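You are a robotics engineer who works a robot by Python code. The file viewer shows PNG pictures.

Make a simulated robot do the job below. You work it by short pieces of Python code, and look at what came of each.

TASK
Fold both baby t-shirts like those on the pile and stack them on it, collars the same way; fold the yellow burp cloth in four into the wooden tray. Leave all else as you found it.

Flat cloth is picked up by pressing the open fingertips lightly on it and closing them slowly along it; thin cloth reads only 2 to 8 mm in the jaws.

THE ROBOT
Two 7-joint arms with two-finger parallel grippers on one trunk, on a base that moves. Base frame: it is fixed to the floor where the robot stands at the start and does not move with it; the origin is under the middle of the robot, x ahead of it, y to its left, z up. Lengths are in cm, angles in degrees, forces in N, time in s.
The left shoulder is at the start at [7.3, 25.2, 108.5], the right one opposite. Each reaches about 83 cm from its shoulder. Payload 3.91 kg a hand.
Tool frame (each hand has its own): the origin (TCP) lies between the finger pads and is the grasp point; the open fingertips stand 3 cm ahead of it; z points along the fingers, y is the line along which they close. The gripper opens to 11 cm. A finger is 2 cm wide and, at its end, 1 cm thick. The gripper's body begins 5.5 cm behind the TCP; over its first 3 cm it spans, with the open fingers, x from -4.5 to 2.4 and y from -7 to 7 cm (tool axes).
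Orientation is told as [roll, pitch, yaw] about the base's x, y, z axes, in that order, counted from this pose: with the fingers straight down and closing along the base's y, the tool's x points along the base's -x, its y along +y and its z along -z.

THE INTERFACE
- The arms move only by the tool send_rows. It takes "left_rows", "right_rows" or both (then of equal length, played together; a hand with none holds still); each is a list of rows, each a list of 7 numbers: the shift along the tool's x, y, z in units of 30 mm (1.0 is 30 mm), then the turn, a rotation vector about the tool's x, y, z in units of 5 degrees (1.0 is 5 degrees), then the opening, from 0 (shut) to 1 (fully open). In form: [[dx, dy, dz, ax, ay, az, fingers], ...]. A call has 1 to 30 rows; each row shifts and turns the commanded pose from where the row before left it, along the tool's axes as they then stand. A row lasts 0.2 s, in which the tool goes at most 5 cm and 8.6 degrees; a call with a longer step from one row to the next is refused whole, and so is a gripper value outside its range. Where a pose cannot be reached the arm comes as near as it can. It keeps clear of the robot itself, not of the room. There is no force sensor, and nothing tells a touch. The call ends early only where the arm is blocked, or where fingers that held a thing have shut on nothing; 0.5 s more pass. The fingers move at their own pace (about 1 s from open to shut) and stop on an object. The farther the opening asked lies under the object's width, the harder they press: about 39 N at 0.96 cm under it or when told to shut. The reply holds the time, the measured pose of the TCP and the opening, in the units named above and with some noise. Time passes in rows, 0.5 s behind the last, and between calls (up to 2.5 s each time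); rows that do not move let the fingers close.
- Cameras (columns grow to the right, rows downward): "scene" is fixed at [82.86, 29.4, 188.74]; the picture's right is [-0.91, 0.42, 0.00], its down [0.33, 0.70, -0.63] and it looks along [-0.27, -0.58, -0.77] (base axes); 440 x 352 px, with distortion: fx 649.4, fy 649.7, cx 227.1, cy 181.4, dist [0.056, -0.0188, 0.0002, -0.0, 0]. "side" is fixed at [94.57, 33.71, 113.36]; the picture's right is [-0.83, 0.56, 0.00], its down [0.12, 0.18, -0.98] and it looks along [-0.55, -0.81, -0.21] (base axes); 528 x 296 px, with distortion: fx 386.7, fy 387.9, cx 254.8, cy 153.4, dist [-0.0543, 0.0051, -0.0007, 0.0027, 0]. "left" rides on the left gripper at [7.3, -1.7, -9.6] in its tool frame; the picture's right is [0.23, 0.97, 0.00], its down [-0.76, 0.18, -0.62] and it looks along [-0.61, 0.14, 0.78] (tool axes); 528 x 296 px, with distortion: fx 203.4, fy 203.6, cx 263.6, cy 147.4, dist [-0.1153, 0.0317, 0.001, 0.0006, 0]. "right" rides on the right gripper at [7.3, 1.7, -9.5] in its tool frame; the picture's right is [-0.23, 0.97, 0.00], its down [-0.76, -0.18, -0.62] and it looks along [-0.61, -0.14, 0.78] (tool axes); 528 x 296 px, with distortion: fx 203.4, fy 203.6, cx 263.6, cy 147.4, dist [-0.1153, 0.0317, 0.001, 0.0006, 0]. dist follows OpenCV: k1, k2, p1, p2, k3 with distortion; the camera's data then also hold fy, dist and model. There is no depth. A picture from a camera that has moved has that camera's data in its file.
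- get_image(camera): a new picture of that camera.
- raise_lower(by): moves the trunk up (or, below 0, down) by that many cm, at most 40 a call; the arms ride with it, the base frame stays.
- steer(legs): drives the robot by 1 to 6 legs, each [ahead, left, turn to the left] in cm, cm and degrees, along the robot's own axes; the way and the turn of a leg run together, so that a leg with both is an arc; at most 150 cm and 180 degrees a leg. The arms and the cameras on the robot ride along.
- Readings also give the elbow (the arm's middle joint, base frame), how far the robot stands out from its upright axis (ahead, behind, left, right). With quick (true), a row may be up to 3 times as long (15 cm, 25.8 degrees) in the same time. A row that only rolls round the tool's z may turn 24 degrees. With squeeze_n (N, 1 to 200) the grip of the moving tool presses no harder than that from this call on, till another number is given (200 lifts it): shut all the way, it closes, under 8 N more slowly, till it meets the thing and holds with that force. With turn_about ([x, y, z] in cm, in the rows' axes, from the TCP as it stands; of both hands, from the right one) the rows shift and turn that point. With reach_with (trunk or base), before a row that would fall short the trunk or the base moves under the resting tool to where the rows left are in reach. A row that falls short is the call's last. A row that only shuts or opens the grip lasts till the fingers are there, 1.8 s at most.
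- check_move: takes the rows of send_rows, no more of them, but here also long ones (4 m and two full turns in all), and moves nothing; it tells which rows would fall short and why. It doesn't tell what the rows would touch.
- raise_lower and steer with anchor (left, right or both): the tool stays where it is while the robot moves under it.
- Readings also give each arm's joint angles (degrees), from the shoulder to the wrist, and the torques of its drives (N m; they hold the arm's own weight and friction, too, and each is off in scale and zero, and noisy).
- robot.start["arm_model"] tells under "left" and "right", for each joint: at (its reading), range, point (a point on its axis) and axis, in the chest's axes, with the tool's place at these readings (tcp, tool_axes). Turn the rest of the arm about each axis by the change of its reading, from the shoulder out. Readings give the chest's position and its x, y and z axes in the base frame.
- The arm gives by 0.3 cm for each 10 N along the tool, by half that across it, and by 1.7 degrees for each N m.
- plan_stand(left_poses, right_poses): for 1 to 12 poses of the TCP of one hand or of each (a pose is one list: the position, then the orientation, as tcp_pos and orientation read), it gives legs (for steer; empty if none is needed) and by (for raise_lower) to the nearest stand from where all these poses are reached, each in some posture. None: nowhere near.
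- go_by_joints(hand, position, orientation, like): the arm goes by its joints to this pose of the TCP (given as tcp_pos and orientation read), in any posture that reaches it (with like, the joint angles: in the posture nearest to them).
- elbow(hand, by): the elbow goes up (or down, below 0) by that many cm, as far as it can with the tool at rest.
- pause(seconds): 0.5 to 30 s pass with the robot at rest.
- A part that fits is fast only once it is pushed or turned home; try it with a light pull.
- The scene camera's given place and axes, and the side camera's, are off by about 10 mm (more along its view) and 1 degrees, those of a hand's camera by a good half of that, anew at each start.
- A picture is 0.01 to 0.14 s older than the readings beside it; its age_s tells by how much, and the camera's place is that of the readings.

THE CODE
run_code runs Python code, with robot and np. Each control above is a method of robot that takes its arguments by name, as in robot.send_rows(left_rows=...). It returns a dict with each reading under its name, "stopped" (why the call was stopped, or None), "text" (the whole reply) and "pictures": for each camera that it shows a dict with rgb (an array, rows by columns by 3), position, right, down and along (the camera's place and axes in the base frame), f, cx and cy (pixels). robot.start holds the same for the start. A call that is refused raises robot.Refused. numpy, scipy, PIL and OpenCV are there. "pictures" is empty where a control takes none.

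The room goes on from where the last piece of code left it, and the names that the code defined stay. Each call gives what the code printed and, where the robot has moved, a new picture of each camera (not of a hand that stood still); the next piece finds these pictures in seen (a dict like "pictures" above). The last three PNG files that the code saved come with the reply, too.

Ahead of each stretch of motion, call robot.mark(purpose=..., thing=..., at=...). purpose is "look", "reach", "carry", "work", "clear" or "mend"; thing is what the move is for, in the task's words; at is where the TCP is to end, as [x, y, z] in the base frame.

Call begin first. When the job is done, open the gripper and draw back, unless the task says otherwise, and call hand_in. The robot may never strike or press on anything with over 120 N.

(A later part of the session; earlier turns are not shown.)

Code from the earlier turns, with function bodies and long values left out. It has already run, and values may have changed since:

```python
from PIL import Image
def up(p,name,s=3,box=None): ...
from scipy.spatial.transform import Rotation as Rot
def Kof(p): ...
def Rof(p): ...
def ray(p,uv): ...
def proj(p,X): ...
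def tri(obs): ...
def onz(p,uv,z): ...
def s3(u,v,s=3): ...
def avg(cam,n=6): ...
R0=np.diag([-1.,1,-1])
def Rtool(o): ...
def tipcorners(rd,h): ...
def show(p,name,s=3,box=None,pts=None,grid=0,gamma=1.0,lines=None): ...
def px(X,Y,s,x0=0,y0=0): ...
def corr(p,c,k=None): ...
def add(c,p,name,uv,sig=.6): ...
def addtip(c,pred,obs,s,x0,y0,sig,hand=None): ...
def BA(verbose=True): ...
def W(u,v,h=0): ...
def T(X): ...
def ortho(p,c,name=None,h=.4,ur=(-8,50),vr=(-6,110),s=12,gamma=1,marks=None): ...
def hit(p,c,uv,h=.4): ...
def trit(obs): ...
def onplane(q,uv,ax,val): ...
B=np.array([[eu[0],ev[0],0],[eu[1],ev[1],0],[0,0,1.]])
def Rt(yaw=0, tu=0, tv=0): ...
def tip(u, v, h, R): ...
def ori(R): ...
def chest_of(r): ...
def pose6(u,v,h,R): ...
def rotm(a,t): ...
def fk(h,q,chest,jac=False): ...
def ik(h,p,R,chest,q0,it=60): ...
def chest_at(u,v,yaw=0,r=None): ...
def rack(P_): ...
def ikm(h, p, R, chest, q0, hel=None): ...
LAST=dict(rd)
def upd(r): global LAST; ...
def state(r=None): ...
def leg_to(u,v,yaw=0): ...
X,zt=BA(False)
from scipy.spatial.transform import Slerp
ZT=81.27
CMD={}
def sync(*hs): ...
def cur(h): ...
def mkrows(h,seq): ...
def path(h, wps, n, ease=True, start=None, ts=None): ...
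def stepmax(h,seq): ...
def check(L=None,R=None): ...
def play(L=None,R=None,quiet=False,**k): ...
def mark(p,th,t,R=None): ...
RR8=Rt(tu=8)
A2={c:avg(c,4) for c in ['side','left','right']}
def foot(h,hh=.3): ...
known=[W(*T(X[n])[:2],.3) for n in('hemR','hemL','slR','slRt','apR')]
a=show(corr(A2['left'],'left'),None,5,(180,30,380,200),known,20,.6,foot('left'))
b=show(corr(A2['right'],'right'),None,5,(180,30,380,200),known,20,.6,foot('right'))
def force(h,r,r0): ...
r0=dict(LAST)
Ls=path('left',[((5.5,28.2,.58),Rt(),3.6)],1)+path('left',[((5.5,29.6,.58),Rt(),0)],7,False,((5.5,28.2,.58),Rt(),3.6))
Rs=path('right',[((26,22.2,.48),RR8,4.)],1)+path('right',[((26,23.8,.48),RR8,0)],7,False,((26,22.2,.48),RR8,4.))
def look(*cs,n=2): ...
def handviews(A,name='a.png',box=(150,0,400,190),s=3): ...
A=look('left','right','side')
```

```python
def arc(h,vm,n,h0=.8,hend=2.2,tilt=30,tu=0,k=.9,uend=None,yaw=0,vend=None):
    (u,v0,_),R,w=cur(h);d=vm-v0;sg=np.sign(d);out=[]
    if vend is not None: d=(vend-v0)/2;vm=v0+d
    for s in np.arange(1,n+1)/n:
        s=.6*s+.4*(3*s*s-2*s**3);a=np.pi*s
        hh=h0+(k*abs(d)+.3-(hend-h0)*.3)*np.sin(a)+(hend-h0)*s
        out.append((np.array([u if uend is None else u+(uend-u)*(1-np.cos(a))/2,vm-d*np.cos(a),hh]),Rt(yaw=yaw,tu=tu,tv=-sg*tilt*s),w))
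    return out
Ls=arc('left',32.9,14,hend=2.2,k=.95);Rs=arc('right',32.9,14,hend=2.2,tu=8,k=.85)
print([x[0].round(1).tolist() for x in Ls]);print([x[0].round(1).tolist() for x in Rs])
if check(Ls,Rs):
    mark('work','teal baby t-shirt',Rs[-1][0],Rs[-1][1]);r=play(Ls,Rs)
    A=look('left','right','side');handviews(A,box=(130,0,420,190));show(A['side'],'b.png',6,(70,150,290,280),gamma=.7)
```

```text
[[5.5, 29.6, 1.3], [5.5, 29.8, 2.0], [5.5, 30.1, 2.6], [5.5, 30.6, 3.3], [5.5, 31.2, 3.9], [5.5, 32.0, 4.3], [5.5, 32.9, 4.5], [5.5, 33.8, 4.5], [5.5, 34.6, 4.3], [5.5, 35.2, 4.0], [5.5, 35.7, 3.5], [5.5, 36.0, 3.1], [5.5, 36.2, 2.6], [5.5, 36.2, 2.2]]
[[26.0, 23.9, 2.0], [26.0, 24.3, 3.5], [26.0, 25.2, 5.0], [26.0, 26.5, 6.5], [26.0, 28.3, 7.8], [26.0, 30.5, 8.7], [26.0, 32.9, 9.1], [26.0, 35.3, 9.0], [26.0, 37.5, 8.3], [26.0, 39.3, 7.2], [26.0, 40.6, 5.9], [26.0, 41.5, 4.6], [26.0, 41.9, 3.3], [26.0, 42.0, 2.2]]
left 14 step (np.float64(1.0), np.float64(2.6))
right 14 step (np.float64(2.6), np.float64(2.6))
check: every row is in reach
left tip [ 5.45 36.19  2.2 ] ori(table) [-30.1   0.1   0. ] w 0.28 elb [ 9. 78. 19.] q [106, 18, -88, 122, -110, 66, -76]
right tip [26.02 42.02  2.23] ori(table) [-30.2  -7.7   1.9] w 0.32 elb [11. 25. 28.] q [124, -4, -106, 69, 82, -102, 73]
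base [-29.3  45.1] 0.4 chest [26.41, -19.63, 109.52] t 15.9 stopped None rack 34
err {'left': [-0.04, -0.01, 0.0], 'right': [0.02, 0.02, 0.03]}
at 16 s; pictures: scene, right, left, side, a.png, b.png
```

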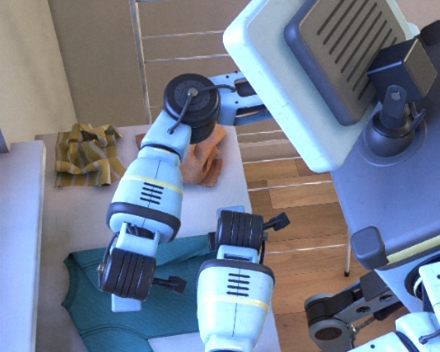

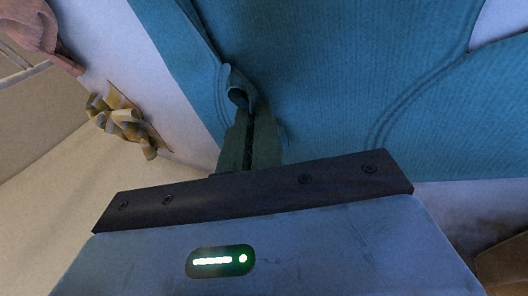

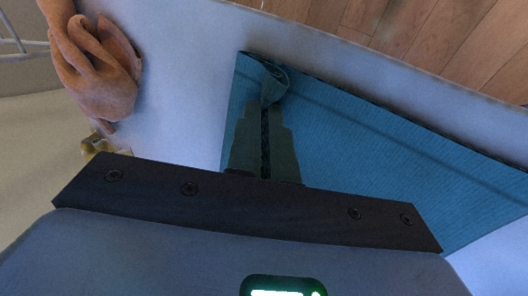

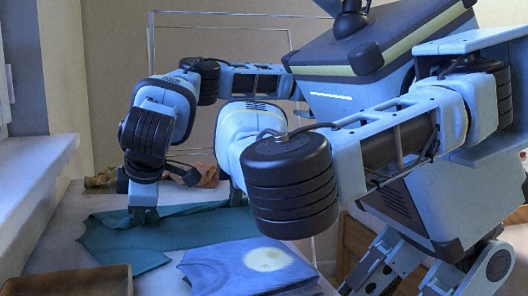

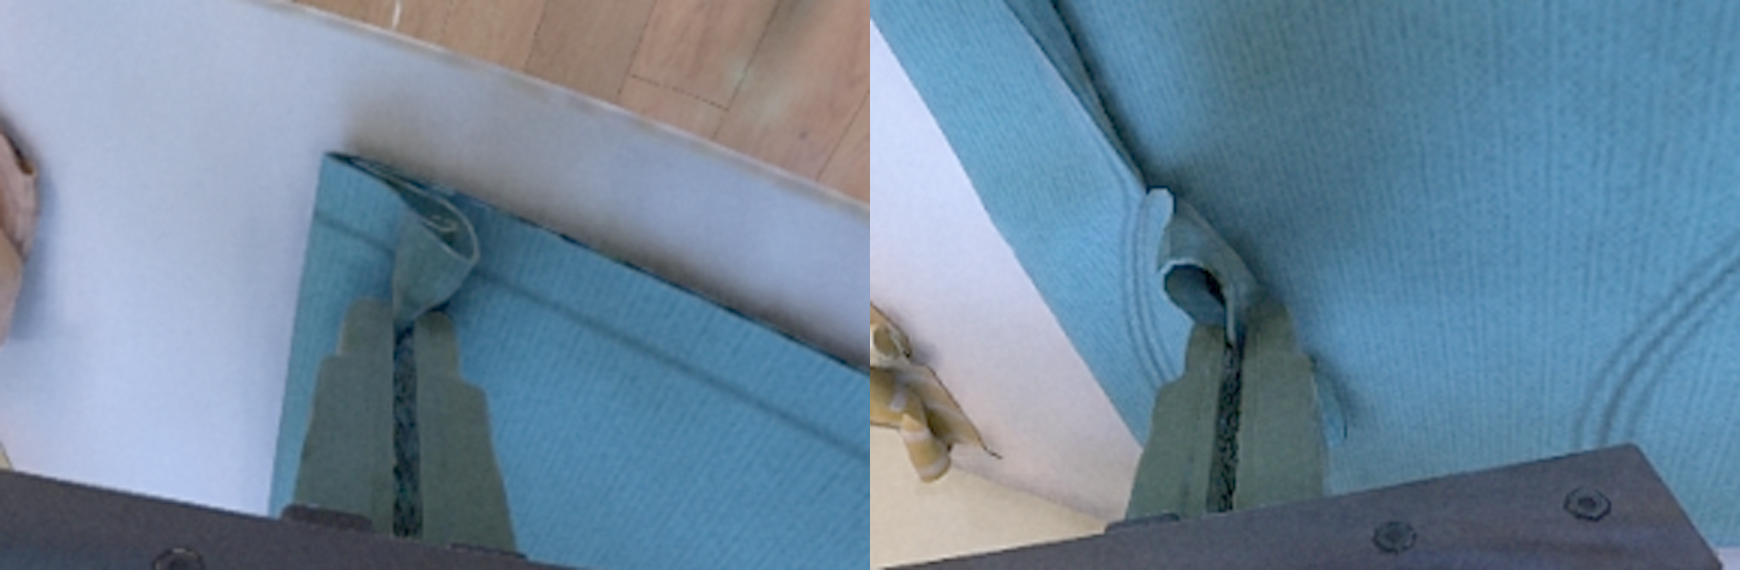

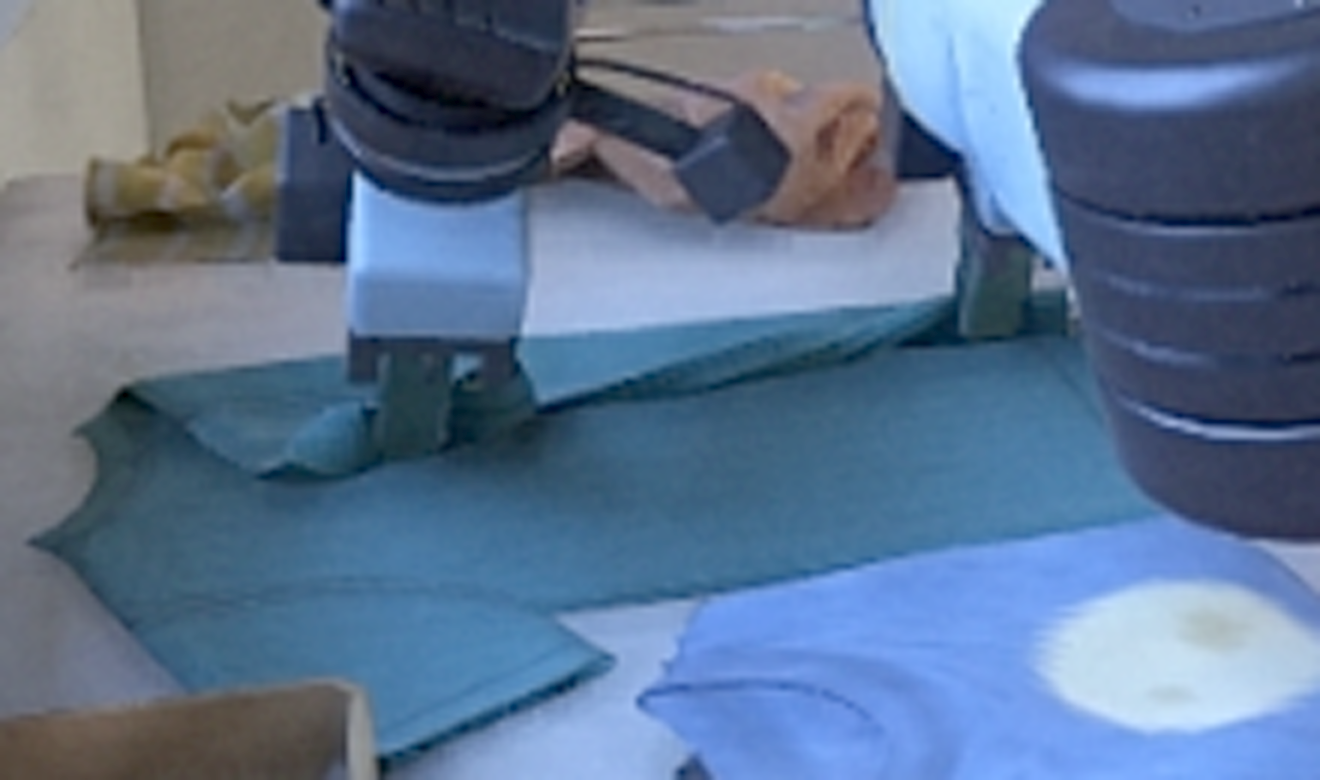

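```python
A['scene']=avg('scene',3)
def orthos(A,name='a.png',cams=('scene','left','right'),h=1.0,vr=(20,65),ur=(-3,42),s=12,gamma=.7):
    Image.fromarray(np.hstack([ortho(A[c],c,None,h,ur,vr,s,gamma) for c in cams])).save(name)
orthos(A)
```

```text
at 16 s; pictures: a.png
```

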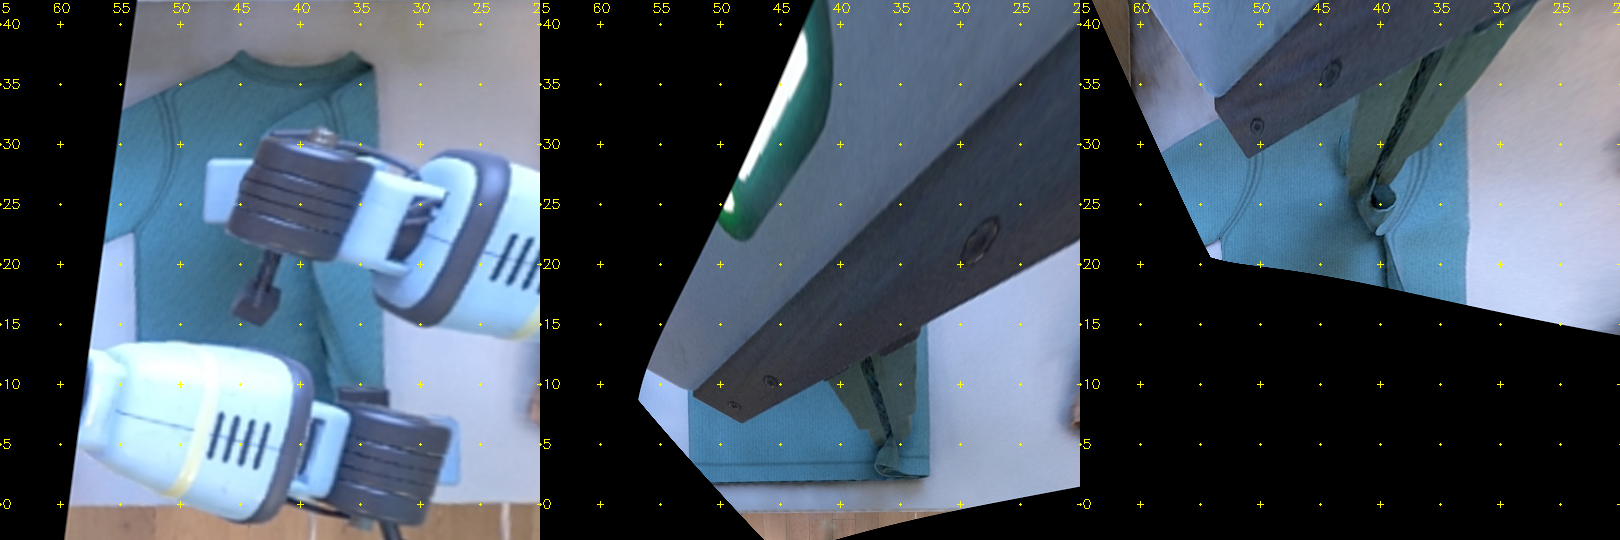

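```python
Rl,Rr1=cur('left')[1],cur('right')[1]
Ls=path('left',[((5.5,36.9,2.9),Rl,3.6),((5.5,39.5,5),Rt(tv=-25),3.6),((5.5,47,7),Rt(tv=-5),3.6)],11,ts=[0,4,7,11])
Rs=path('right',[((26,42.8,3.0),Rr1,4),((26,45.5,5),Rt(tu=8,tv=-22),4),((25,52,7),Rt(tu=8,tv=-3),4)],11,ts=[0,4,7,11])
if check(Ls,Rs):
    mark('clear','teal baby t-shirt',Rs[-1][0],Rs[-1][1]);r=play(Ls,Rs)
    A=look('left','right','side','scene');orthos(A,h=.6);show(A['side'],'b.png',6,(70,150,290,280),gamma=.7)
```

```text
left 11 step (np.float64(1.8), np.float64(5.7))
right 11 step (np.float64(1.6), np.float64(5.5))
check: every row is in reach
left tip [ 5.49 46.98  7.01] ori(table) [-5.1  0.   0.1] w 3.6 elb [10. 79. 27.] q [120, 20, -86, 125, -90, 89, -76]
right tip [25.03 51.98  7.07] ori(table) [-3.2 -8.   0.1] w 4.0 elb [11. 24. 29.] q [124, -2, -92, 73, 86, -90, 76]
base [-29.3  45.1] 0.4 chest [26.35, -19.63, 109.65] t 18.6 stopped None rack 32
err {'left': [-0.01, -0.02, 0.01], 'right': [0.03, -0.01, 0.07]}
at 19 s; pictures: scene, right, left, side, a.png, b.png
```

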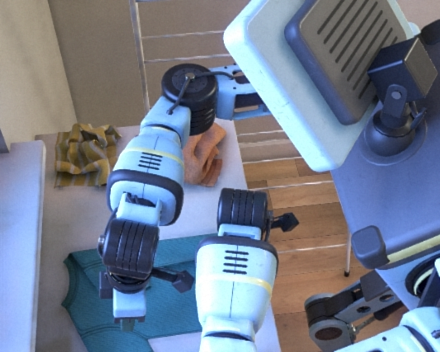

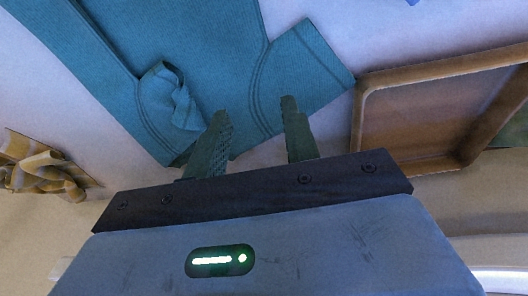

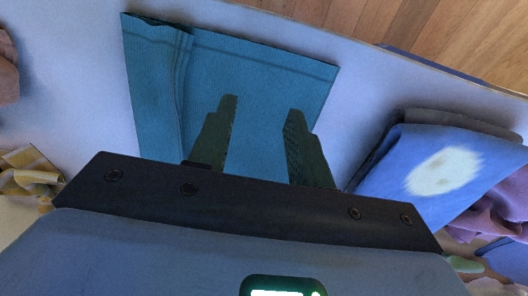

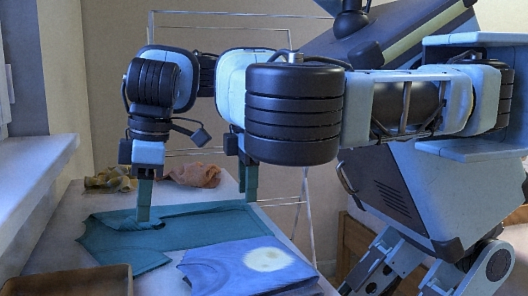

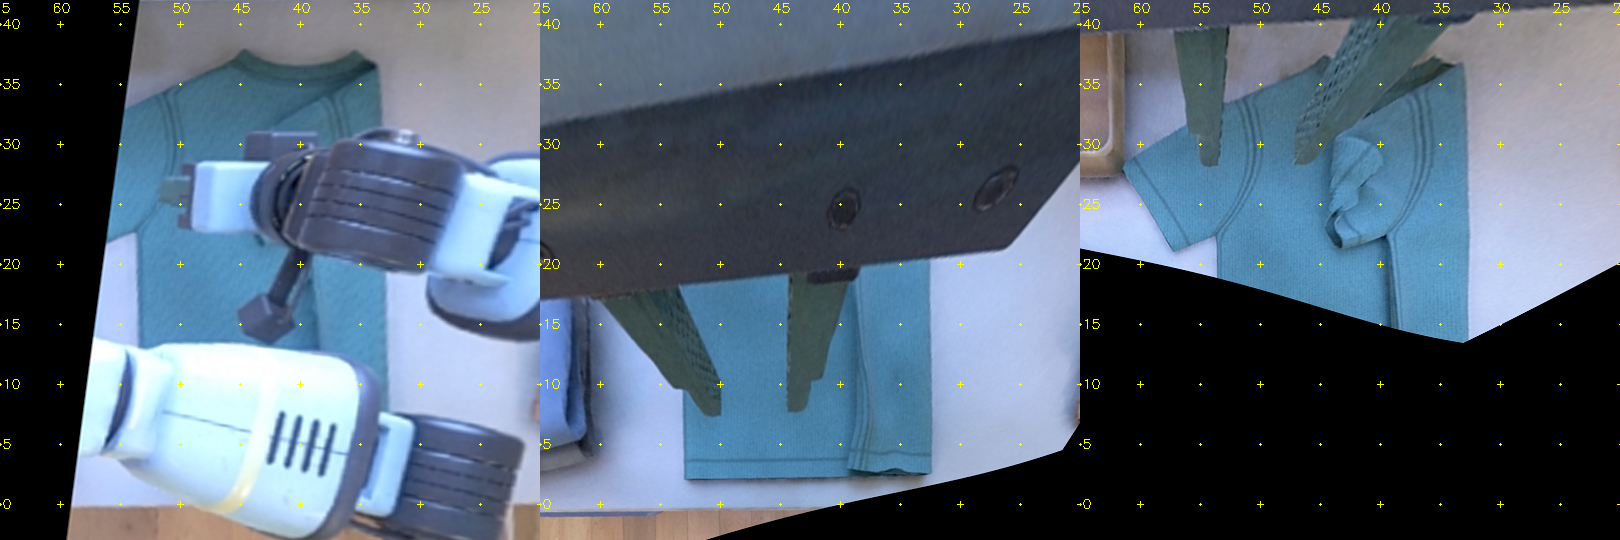

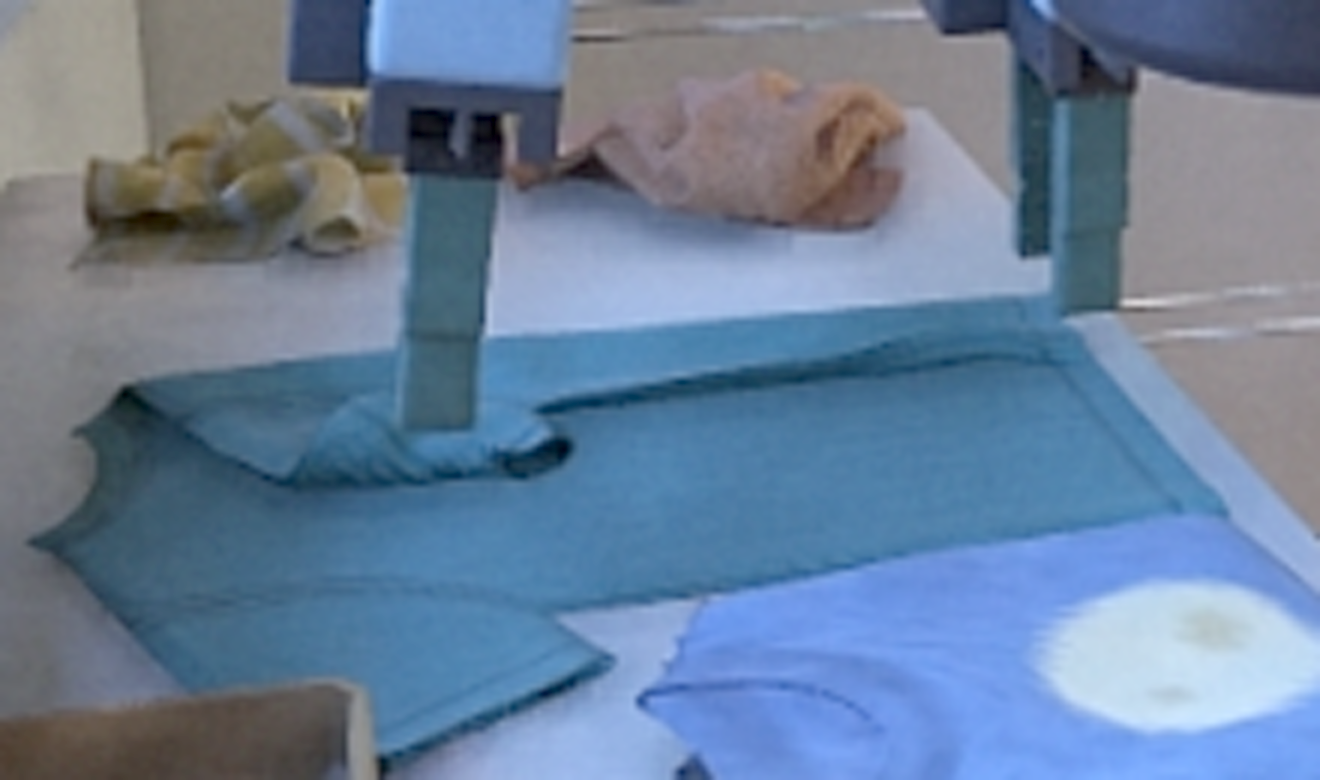

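```python
A=look('left','right','side',n=6)
show(A['right'],'a.png',10,(110,35,235,160),None,10,gamma=.65);show(A['side'],'b.png',14,(100,200,180,245),None,10,gamma=.65);show(A['left'],'c.png',7,(110,0,240,120),None,10,gamma=.65)
for n,(a,b) in dict(top=((183,76),(135,217)),cuff=((163,62),(162,224))).items(): print(n,trit([(A['right'],'right',a),(A['side'],'side',b)]))
print('tray',[hit(A['right'],'right',uv,3.8) for uv in[(365,88),(528,60),(465,168)]])
```

```text
top (array([24.9, 44.8,  2.7]), [2.23, 2.23])
cuff (array([21.6, 43.4,  1.2]), [0.34, 0.34])
tray [array([26.8, 61.2,  3.8]), array([26.9, 73.8,  3.8]), array([42.2, 76.3,  3.8])]
at 19 s; pictures: a.png, b.png, c.png
```

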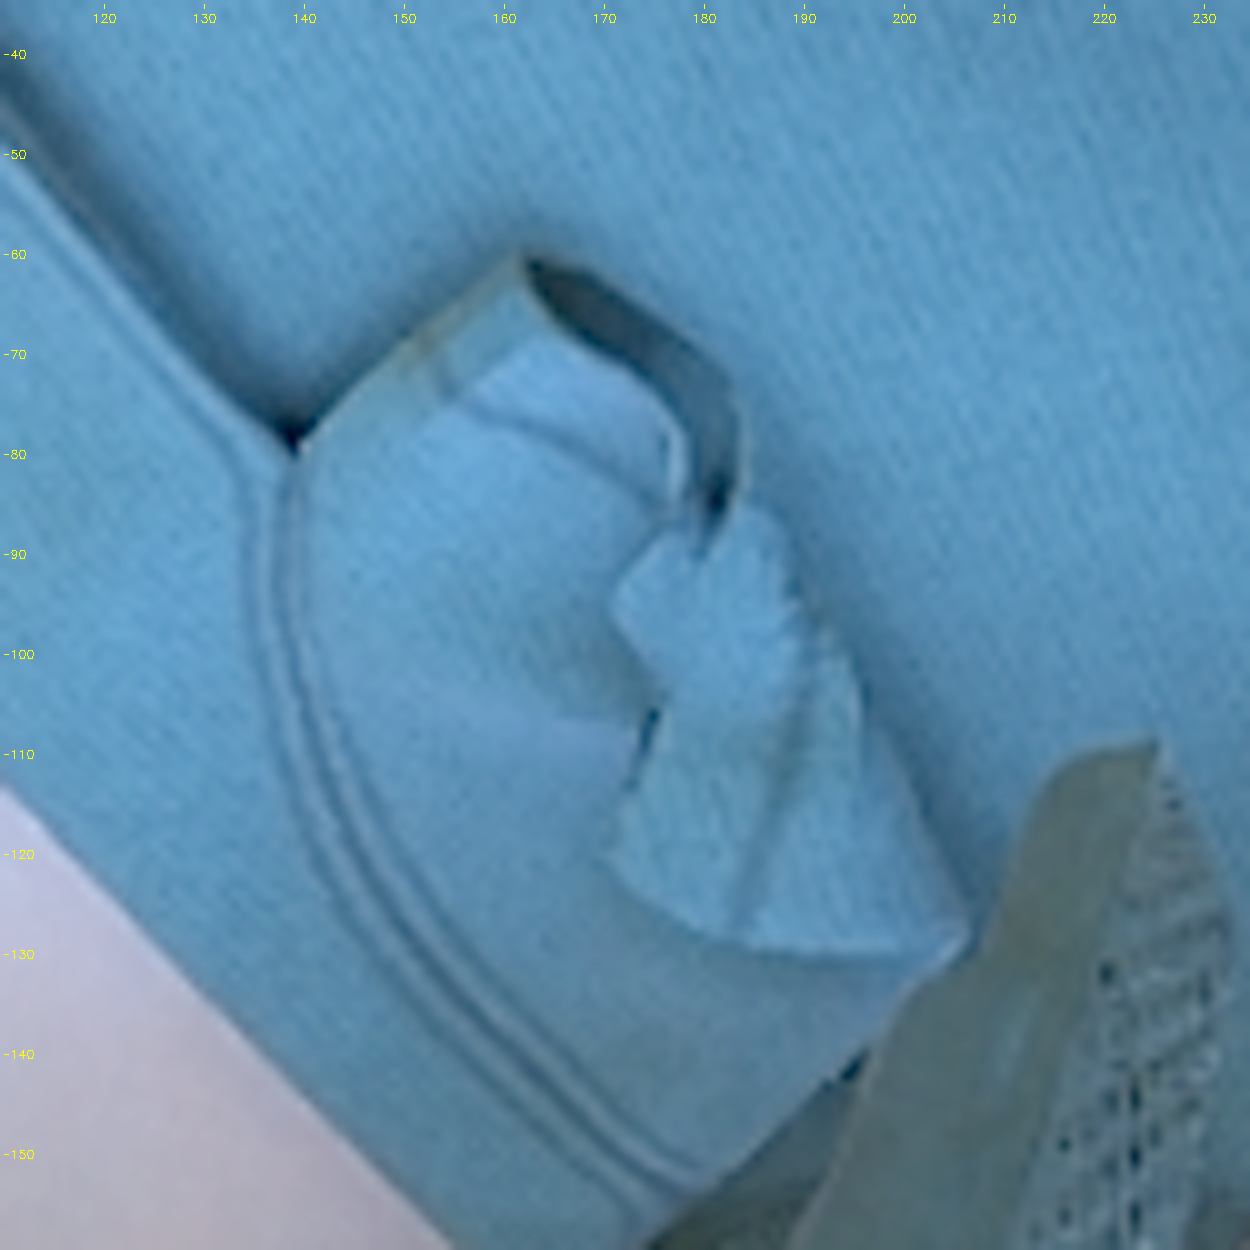

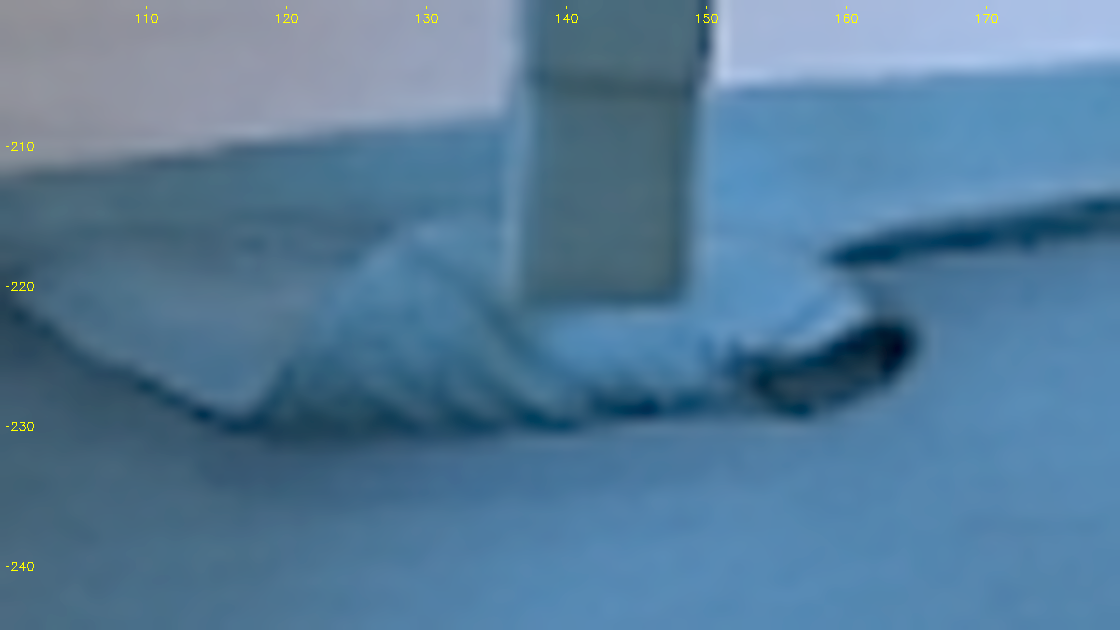

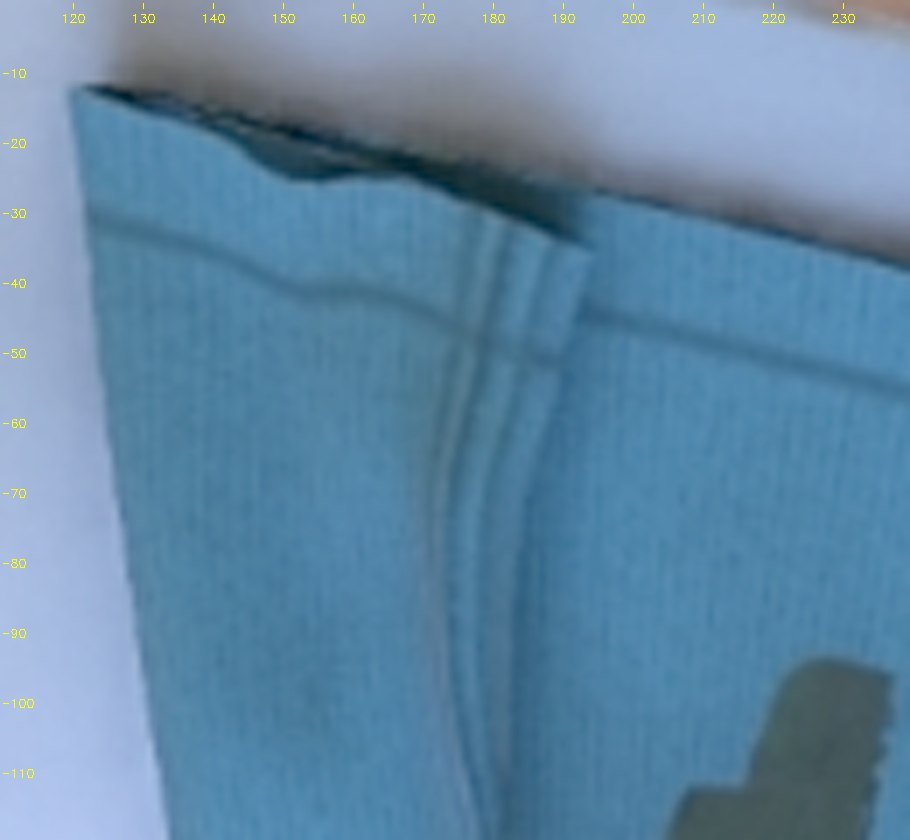

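```python
for n,(a,b) in dict(tip=((170.5,120),(128.5,215.5)),crease=((206.5,128),(117.5,229.5)),cuff=((162,60.5),(163.5,222.5)),ap=((139,79),(158.5,217.5))).items(): print(n,trit([(A['right'],'right',a),(A['side'],'side',b)]))
ortho(A['right'],'right','a.png',h=.6,vr=(30,80),ur=(15,46),s=24,gamma=.7)
print(hit(A['left'],'left',(340,67),.6))
```

```text
tip (array([27.8, 40.8,  2.3]), [0.58, 0.58])
crease (array([30.2, 44. ,  1.3]), [0.12, 0.12])
cuff (array([21.4, 43.7,  1.5]), [0.32, 0.32])
ap (array([22.3, 40.1,  1.3]), [0.17, 0.17])
[ 2.1 53.   0.6]
at 19 s; pictures: a.png
```

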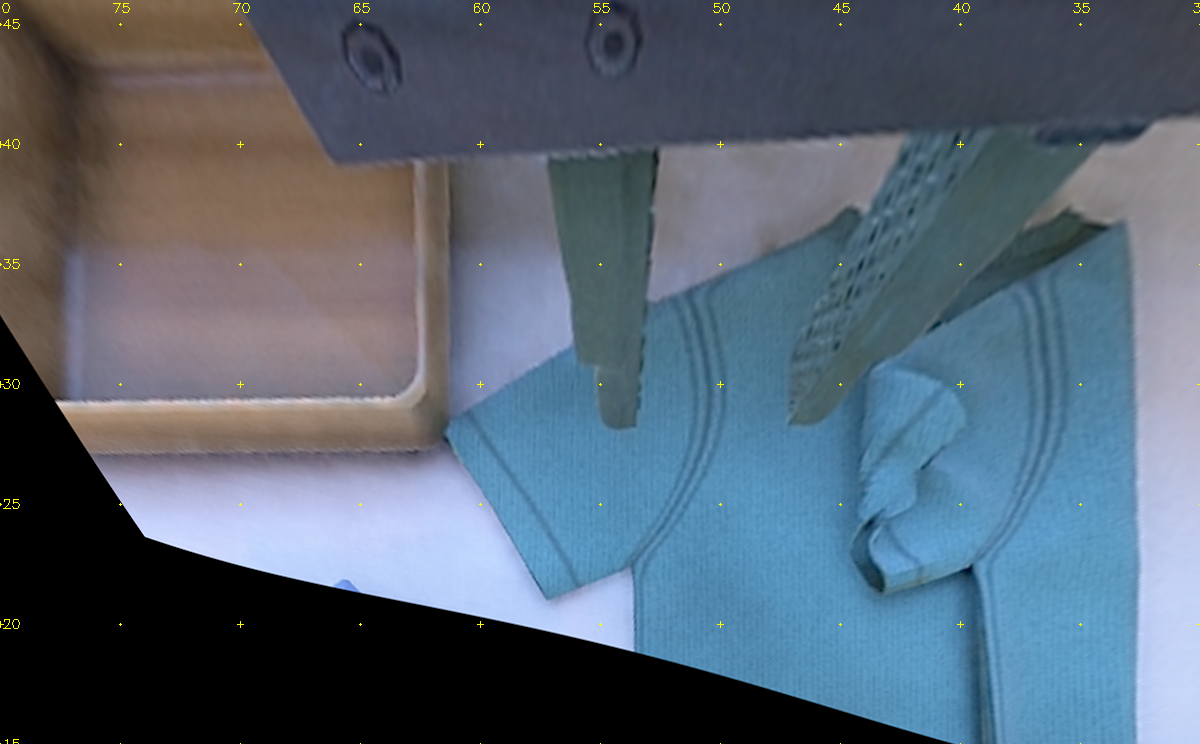

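```python
def Ry(yaw=0,lean=0,roll=0):
    # yaw in table frame; lean: fingers lean forward about the closing axis; roll: fingers lean toward the tool's +y
    return B@Rot.from_euler('z',yaw,degrees=True).as_matrix()@Rot.from_euler('x',roll,degrees=True).as_matrix()@Rot.from_euler('y',-lean,degrees=True).as_matrix()@R0
def defl(h): return round(float(LAST[h+'_tcp_pos'][2]-CMD[h][0][2]),2)
def closeseq(h,shift,n=6,dh=0):
    t,R,w=cur(h);y=B.T@R[:,1];y[2]=0
    t=t+[0,0,dh];s=[(t+y*shift*k/n,R,w*(1-k/n)) for k in range(1,n+1)]
    return s+s[-1:]
def settle(hs,want=.25,maxit=3):
    for i in range(maxit):
        d={h:defl(h) for h in hs}
        if all(.14<=x for x in d.values()): return {h:min(.6,max(0,x-want)) for h,x in d.items()}
        sq={h:[(cur(h)[0]-[0,0,.3 if d[h]<.14 else 0],cur(h)[1],cur(h)[2])] for h in hs}
        play(sq.get('left'),sq.get('right'),quiet=True);print('deeper',d)
    return {h:0 for h in hs}
Rc=Ry(31,10)
Ls=path('left',[((5.5,51.3,2.2),Rt(),3.2),((5.5,51.5,.5),Rt(),3.2)],9,ts=[0,6,9])
Rs=path('right',[((25.7,58.1,2.2),Rc,3.),((25.7,58.3,.45),Rc,3.)],9,ts=[0,6,9])
if check(Ls,Rs):
    mark('reach','teal baby t-shirt',Rs[-1][0],Rc);r=play(Ls,Rs)
    A=look('left','right');handviews(A)
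```

```text
left 9 step (np.float64(1.3), np.float64(1.0))
right 9 step (np.float64(1.6), np.float64(6.5))
check: every row is in reach
left tip [ 5.49 51.37  0.8 ] ori(table) [-0.4 -0.3  0.1] w 3.0 elb [ 9. 82. 24.] q [114, 26, -94, 128, -99, 88, -78]
right tip [25.67 58.32  0.83] ori(table) [ -0.2 -10.4  31.1] w 3.0 elb [11. 28. 25.] q [117, -8, -94, 64, 81, -78, 43]
base [-29.3  45.1] 0.4 chest [26.27, -19.62, 109.86] t 21.0 stopped None rack 37
err {'left': [-0.02, -0.11, 0.3], 'right': [-0.05, 0.02, 0.38]}
at 21 s; pictures: scene, right, left, side, a.png
```

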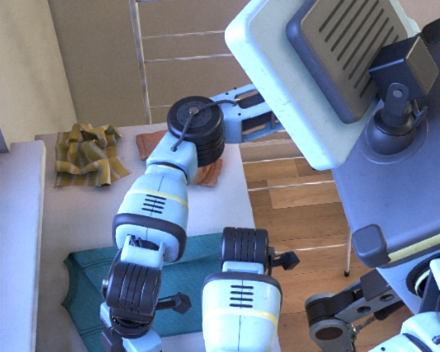

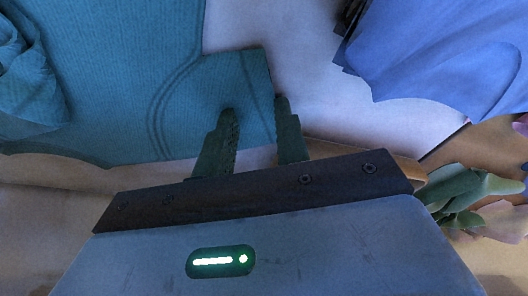

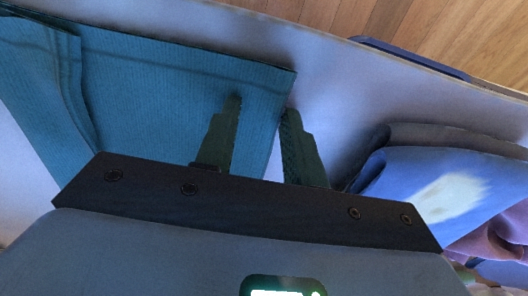

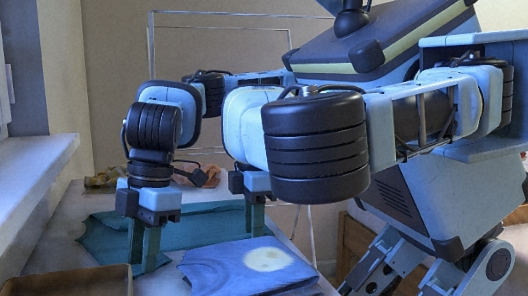

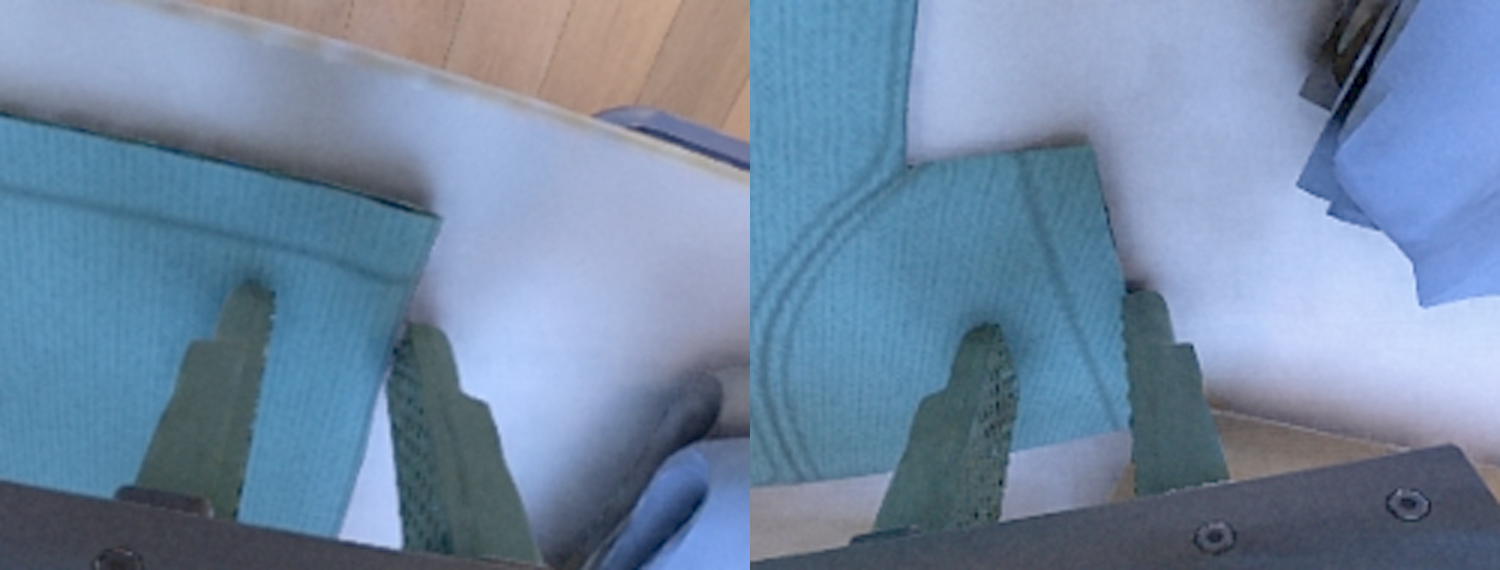

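```python
CMD['left']=(CMD['left'][0],CMD['left'][1],3.0)
r=play(closeseq('left',-1.15,6,.05),closeseq('right',-1.15,6,.1))
def arc2(h,end,n,R1,h0=.8,k=.9,apex=None):
    t,R,w=cur(h);t=np.array([t[0],t[1],h0]);end=np.array(end,float);d=np.linalg.norm((end-t)[:2])/2;out=[]
    sl=Slerp([0,1],Rot.from_matrix([R,R1]));ap=apex or k*d+.3-(end[2]-h0)*.3
    for s in np.arange(1,n+1)/n:
        s=min(1,.6*s+.4*(3*s*s-2*s**3));a=np.pi*s;p=t+(end-t)*(1-np.cos(a))/2;p[2]=h0+ap*np.sin(a)+(end[2]-h0)*s
        out.append((p,sl(s).as_matrix(),w))
    return out
if min(LAST['left_grip_width'],LAST['right_grip_width'])>.15:
    Ls=arc2('left',(5.5,43.2,2.2),15,Rt(tv=27),k=.95);Rs=arc2('right',(26.4,36.9,3.0),15,Ry(-31,8,25),k=.85)
    if check(Ls,Rs):
        mark('work','teal baby t-shirt',Rs[-1][0],Rs[-1][1]);r=play(Ls,Rs)
        A=look('left','right','side','scene');orthos(A);handviews(A,'b.png',box=(130,0,420,190))
```

```text
left tip [ 5.51 50.39  0.79] ori(table) [-0.2  0.   0.2] w 0.28 elb [ 9. 81. 24.] q [116, 23, -94, 126, -97, 88, -77]
right tip [26.2  57.53  0.79] ori(table) [  0.  -10.1  31.2] w 0.34 elb [11. 27. 25.] q [118, -7, -95, 64, 83, -77, 42]
base [-29.3  45.1] 0.4 chest [26.3, -19.59, 109.56] t 22.5 stopped None rack 36
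err {'left': [0.01, 0.05, 0.24], 'right': [-0.1, 0.21, 0.24]}
left 15 step (np.float64(1.0), np.float64(2.2))
right 15 step (np.float64(2.6), np.float64(5.3))
check: every row is in reach
left tip [ 5.45 43.19  2.22] ori(table) [27.1 -0.1 -0. ] w 0.28 elb [10. 63. 30.] q [127, -9, -104, 98, -79, 100, -75]
right tip [26.4  36.89  3.06] ori(table) [ 25.2  -7.3 -34.2] w 0.31 elb [ 6.  2. 24.] q [113, 37, -88, 108, 69, -67, 107]
base [-29.3  45.1] 0.4 chest [26.35, -19.63, 109.58] t 26.1 stopped None rack 14
err {'left': [-0.06, -0.01, 0.02], 'right': [0.0, -0.01, 0.06]}
at 26 s; pictures: scene, right, left, side, a.png, b.png
```

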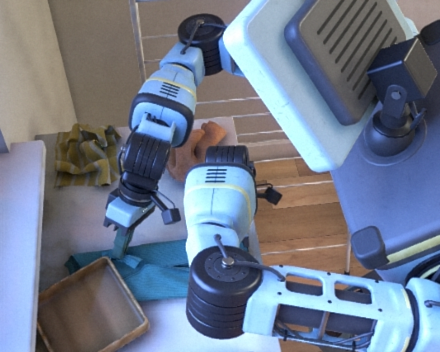

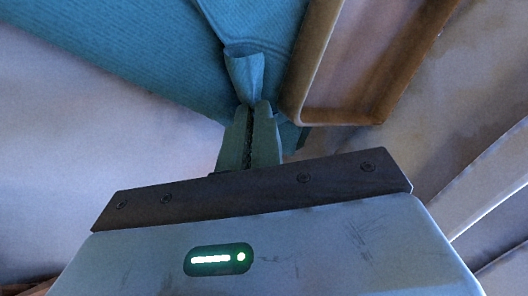

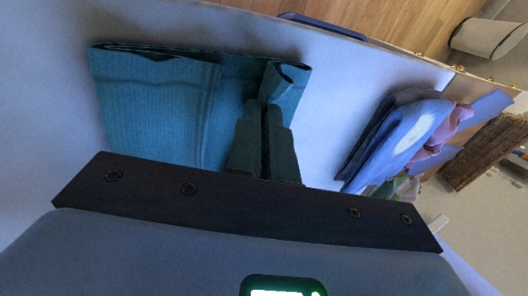

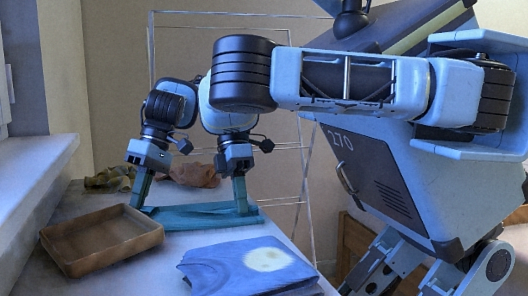

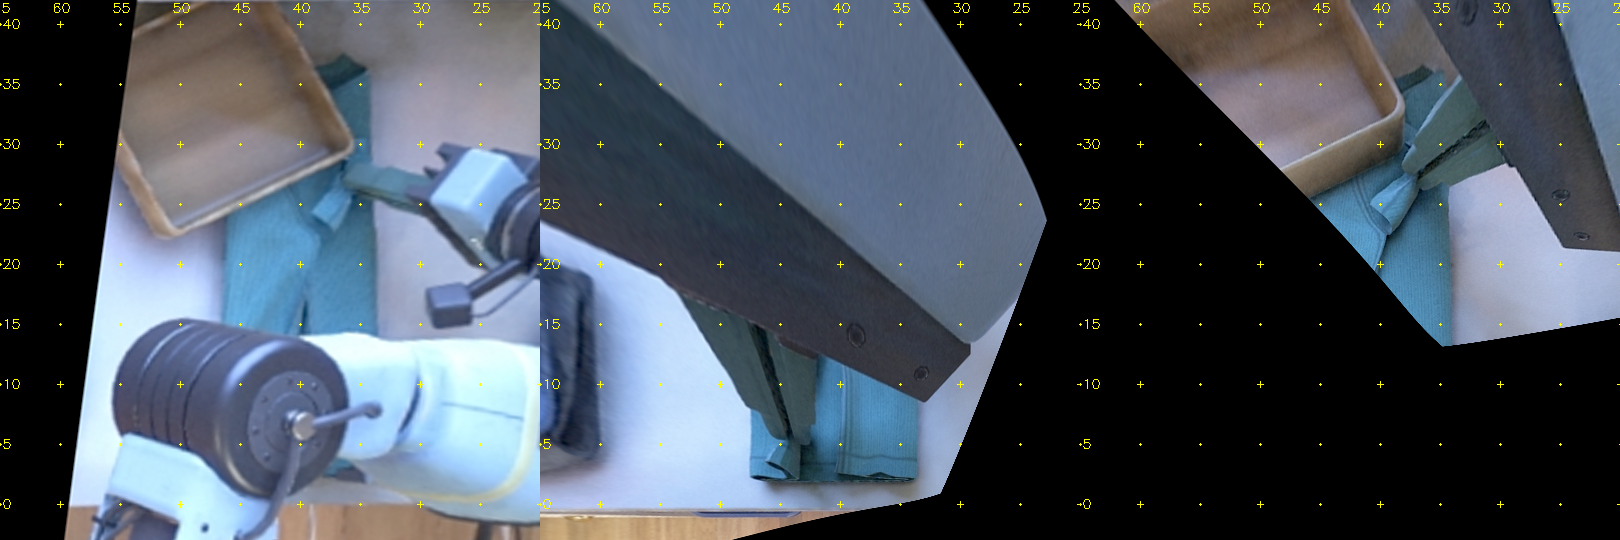

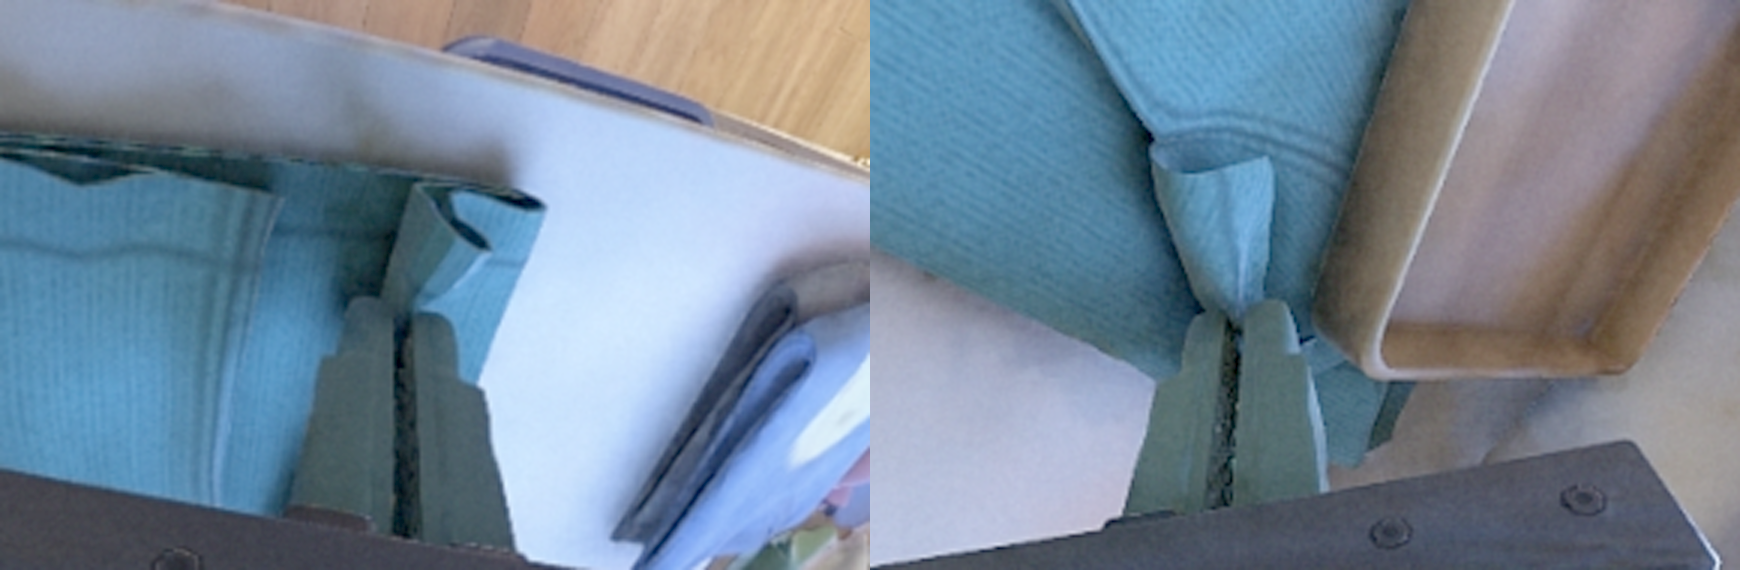

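```python
AP=dict(A);A=look('left','right','side','scene',n=6)
show(A['right'],'a.png',7,(210,0,450,170),None,10,gamma=.55);show(A['side'],'b.png',9,(25,180,190,290),None,10,gamma=.55);show(A['scene'],'c.png',8,(30,215,190,352),None,10,gamma=.55)
```

```text
at 26 s; pictures: a.png, b.png, c.png
```

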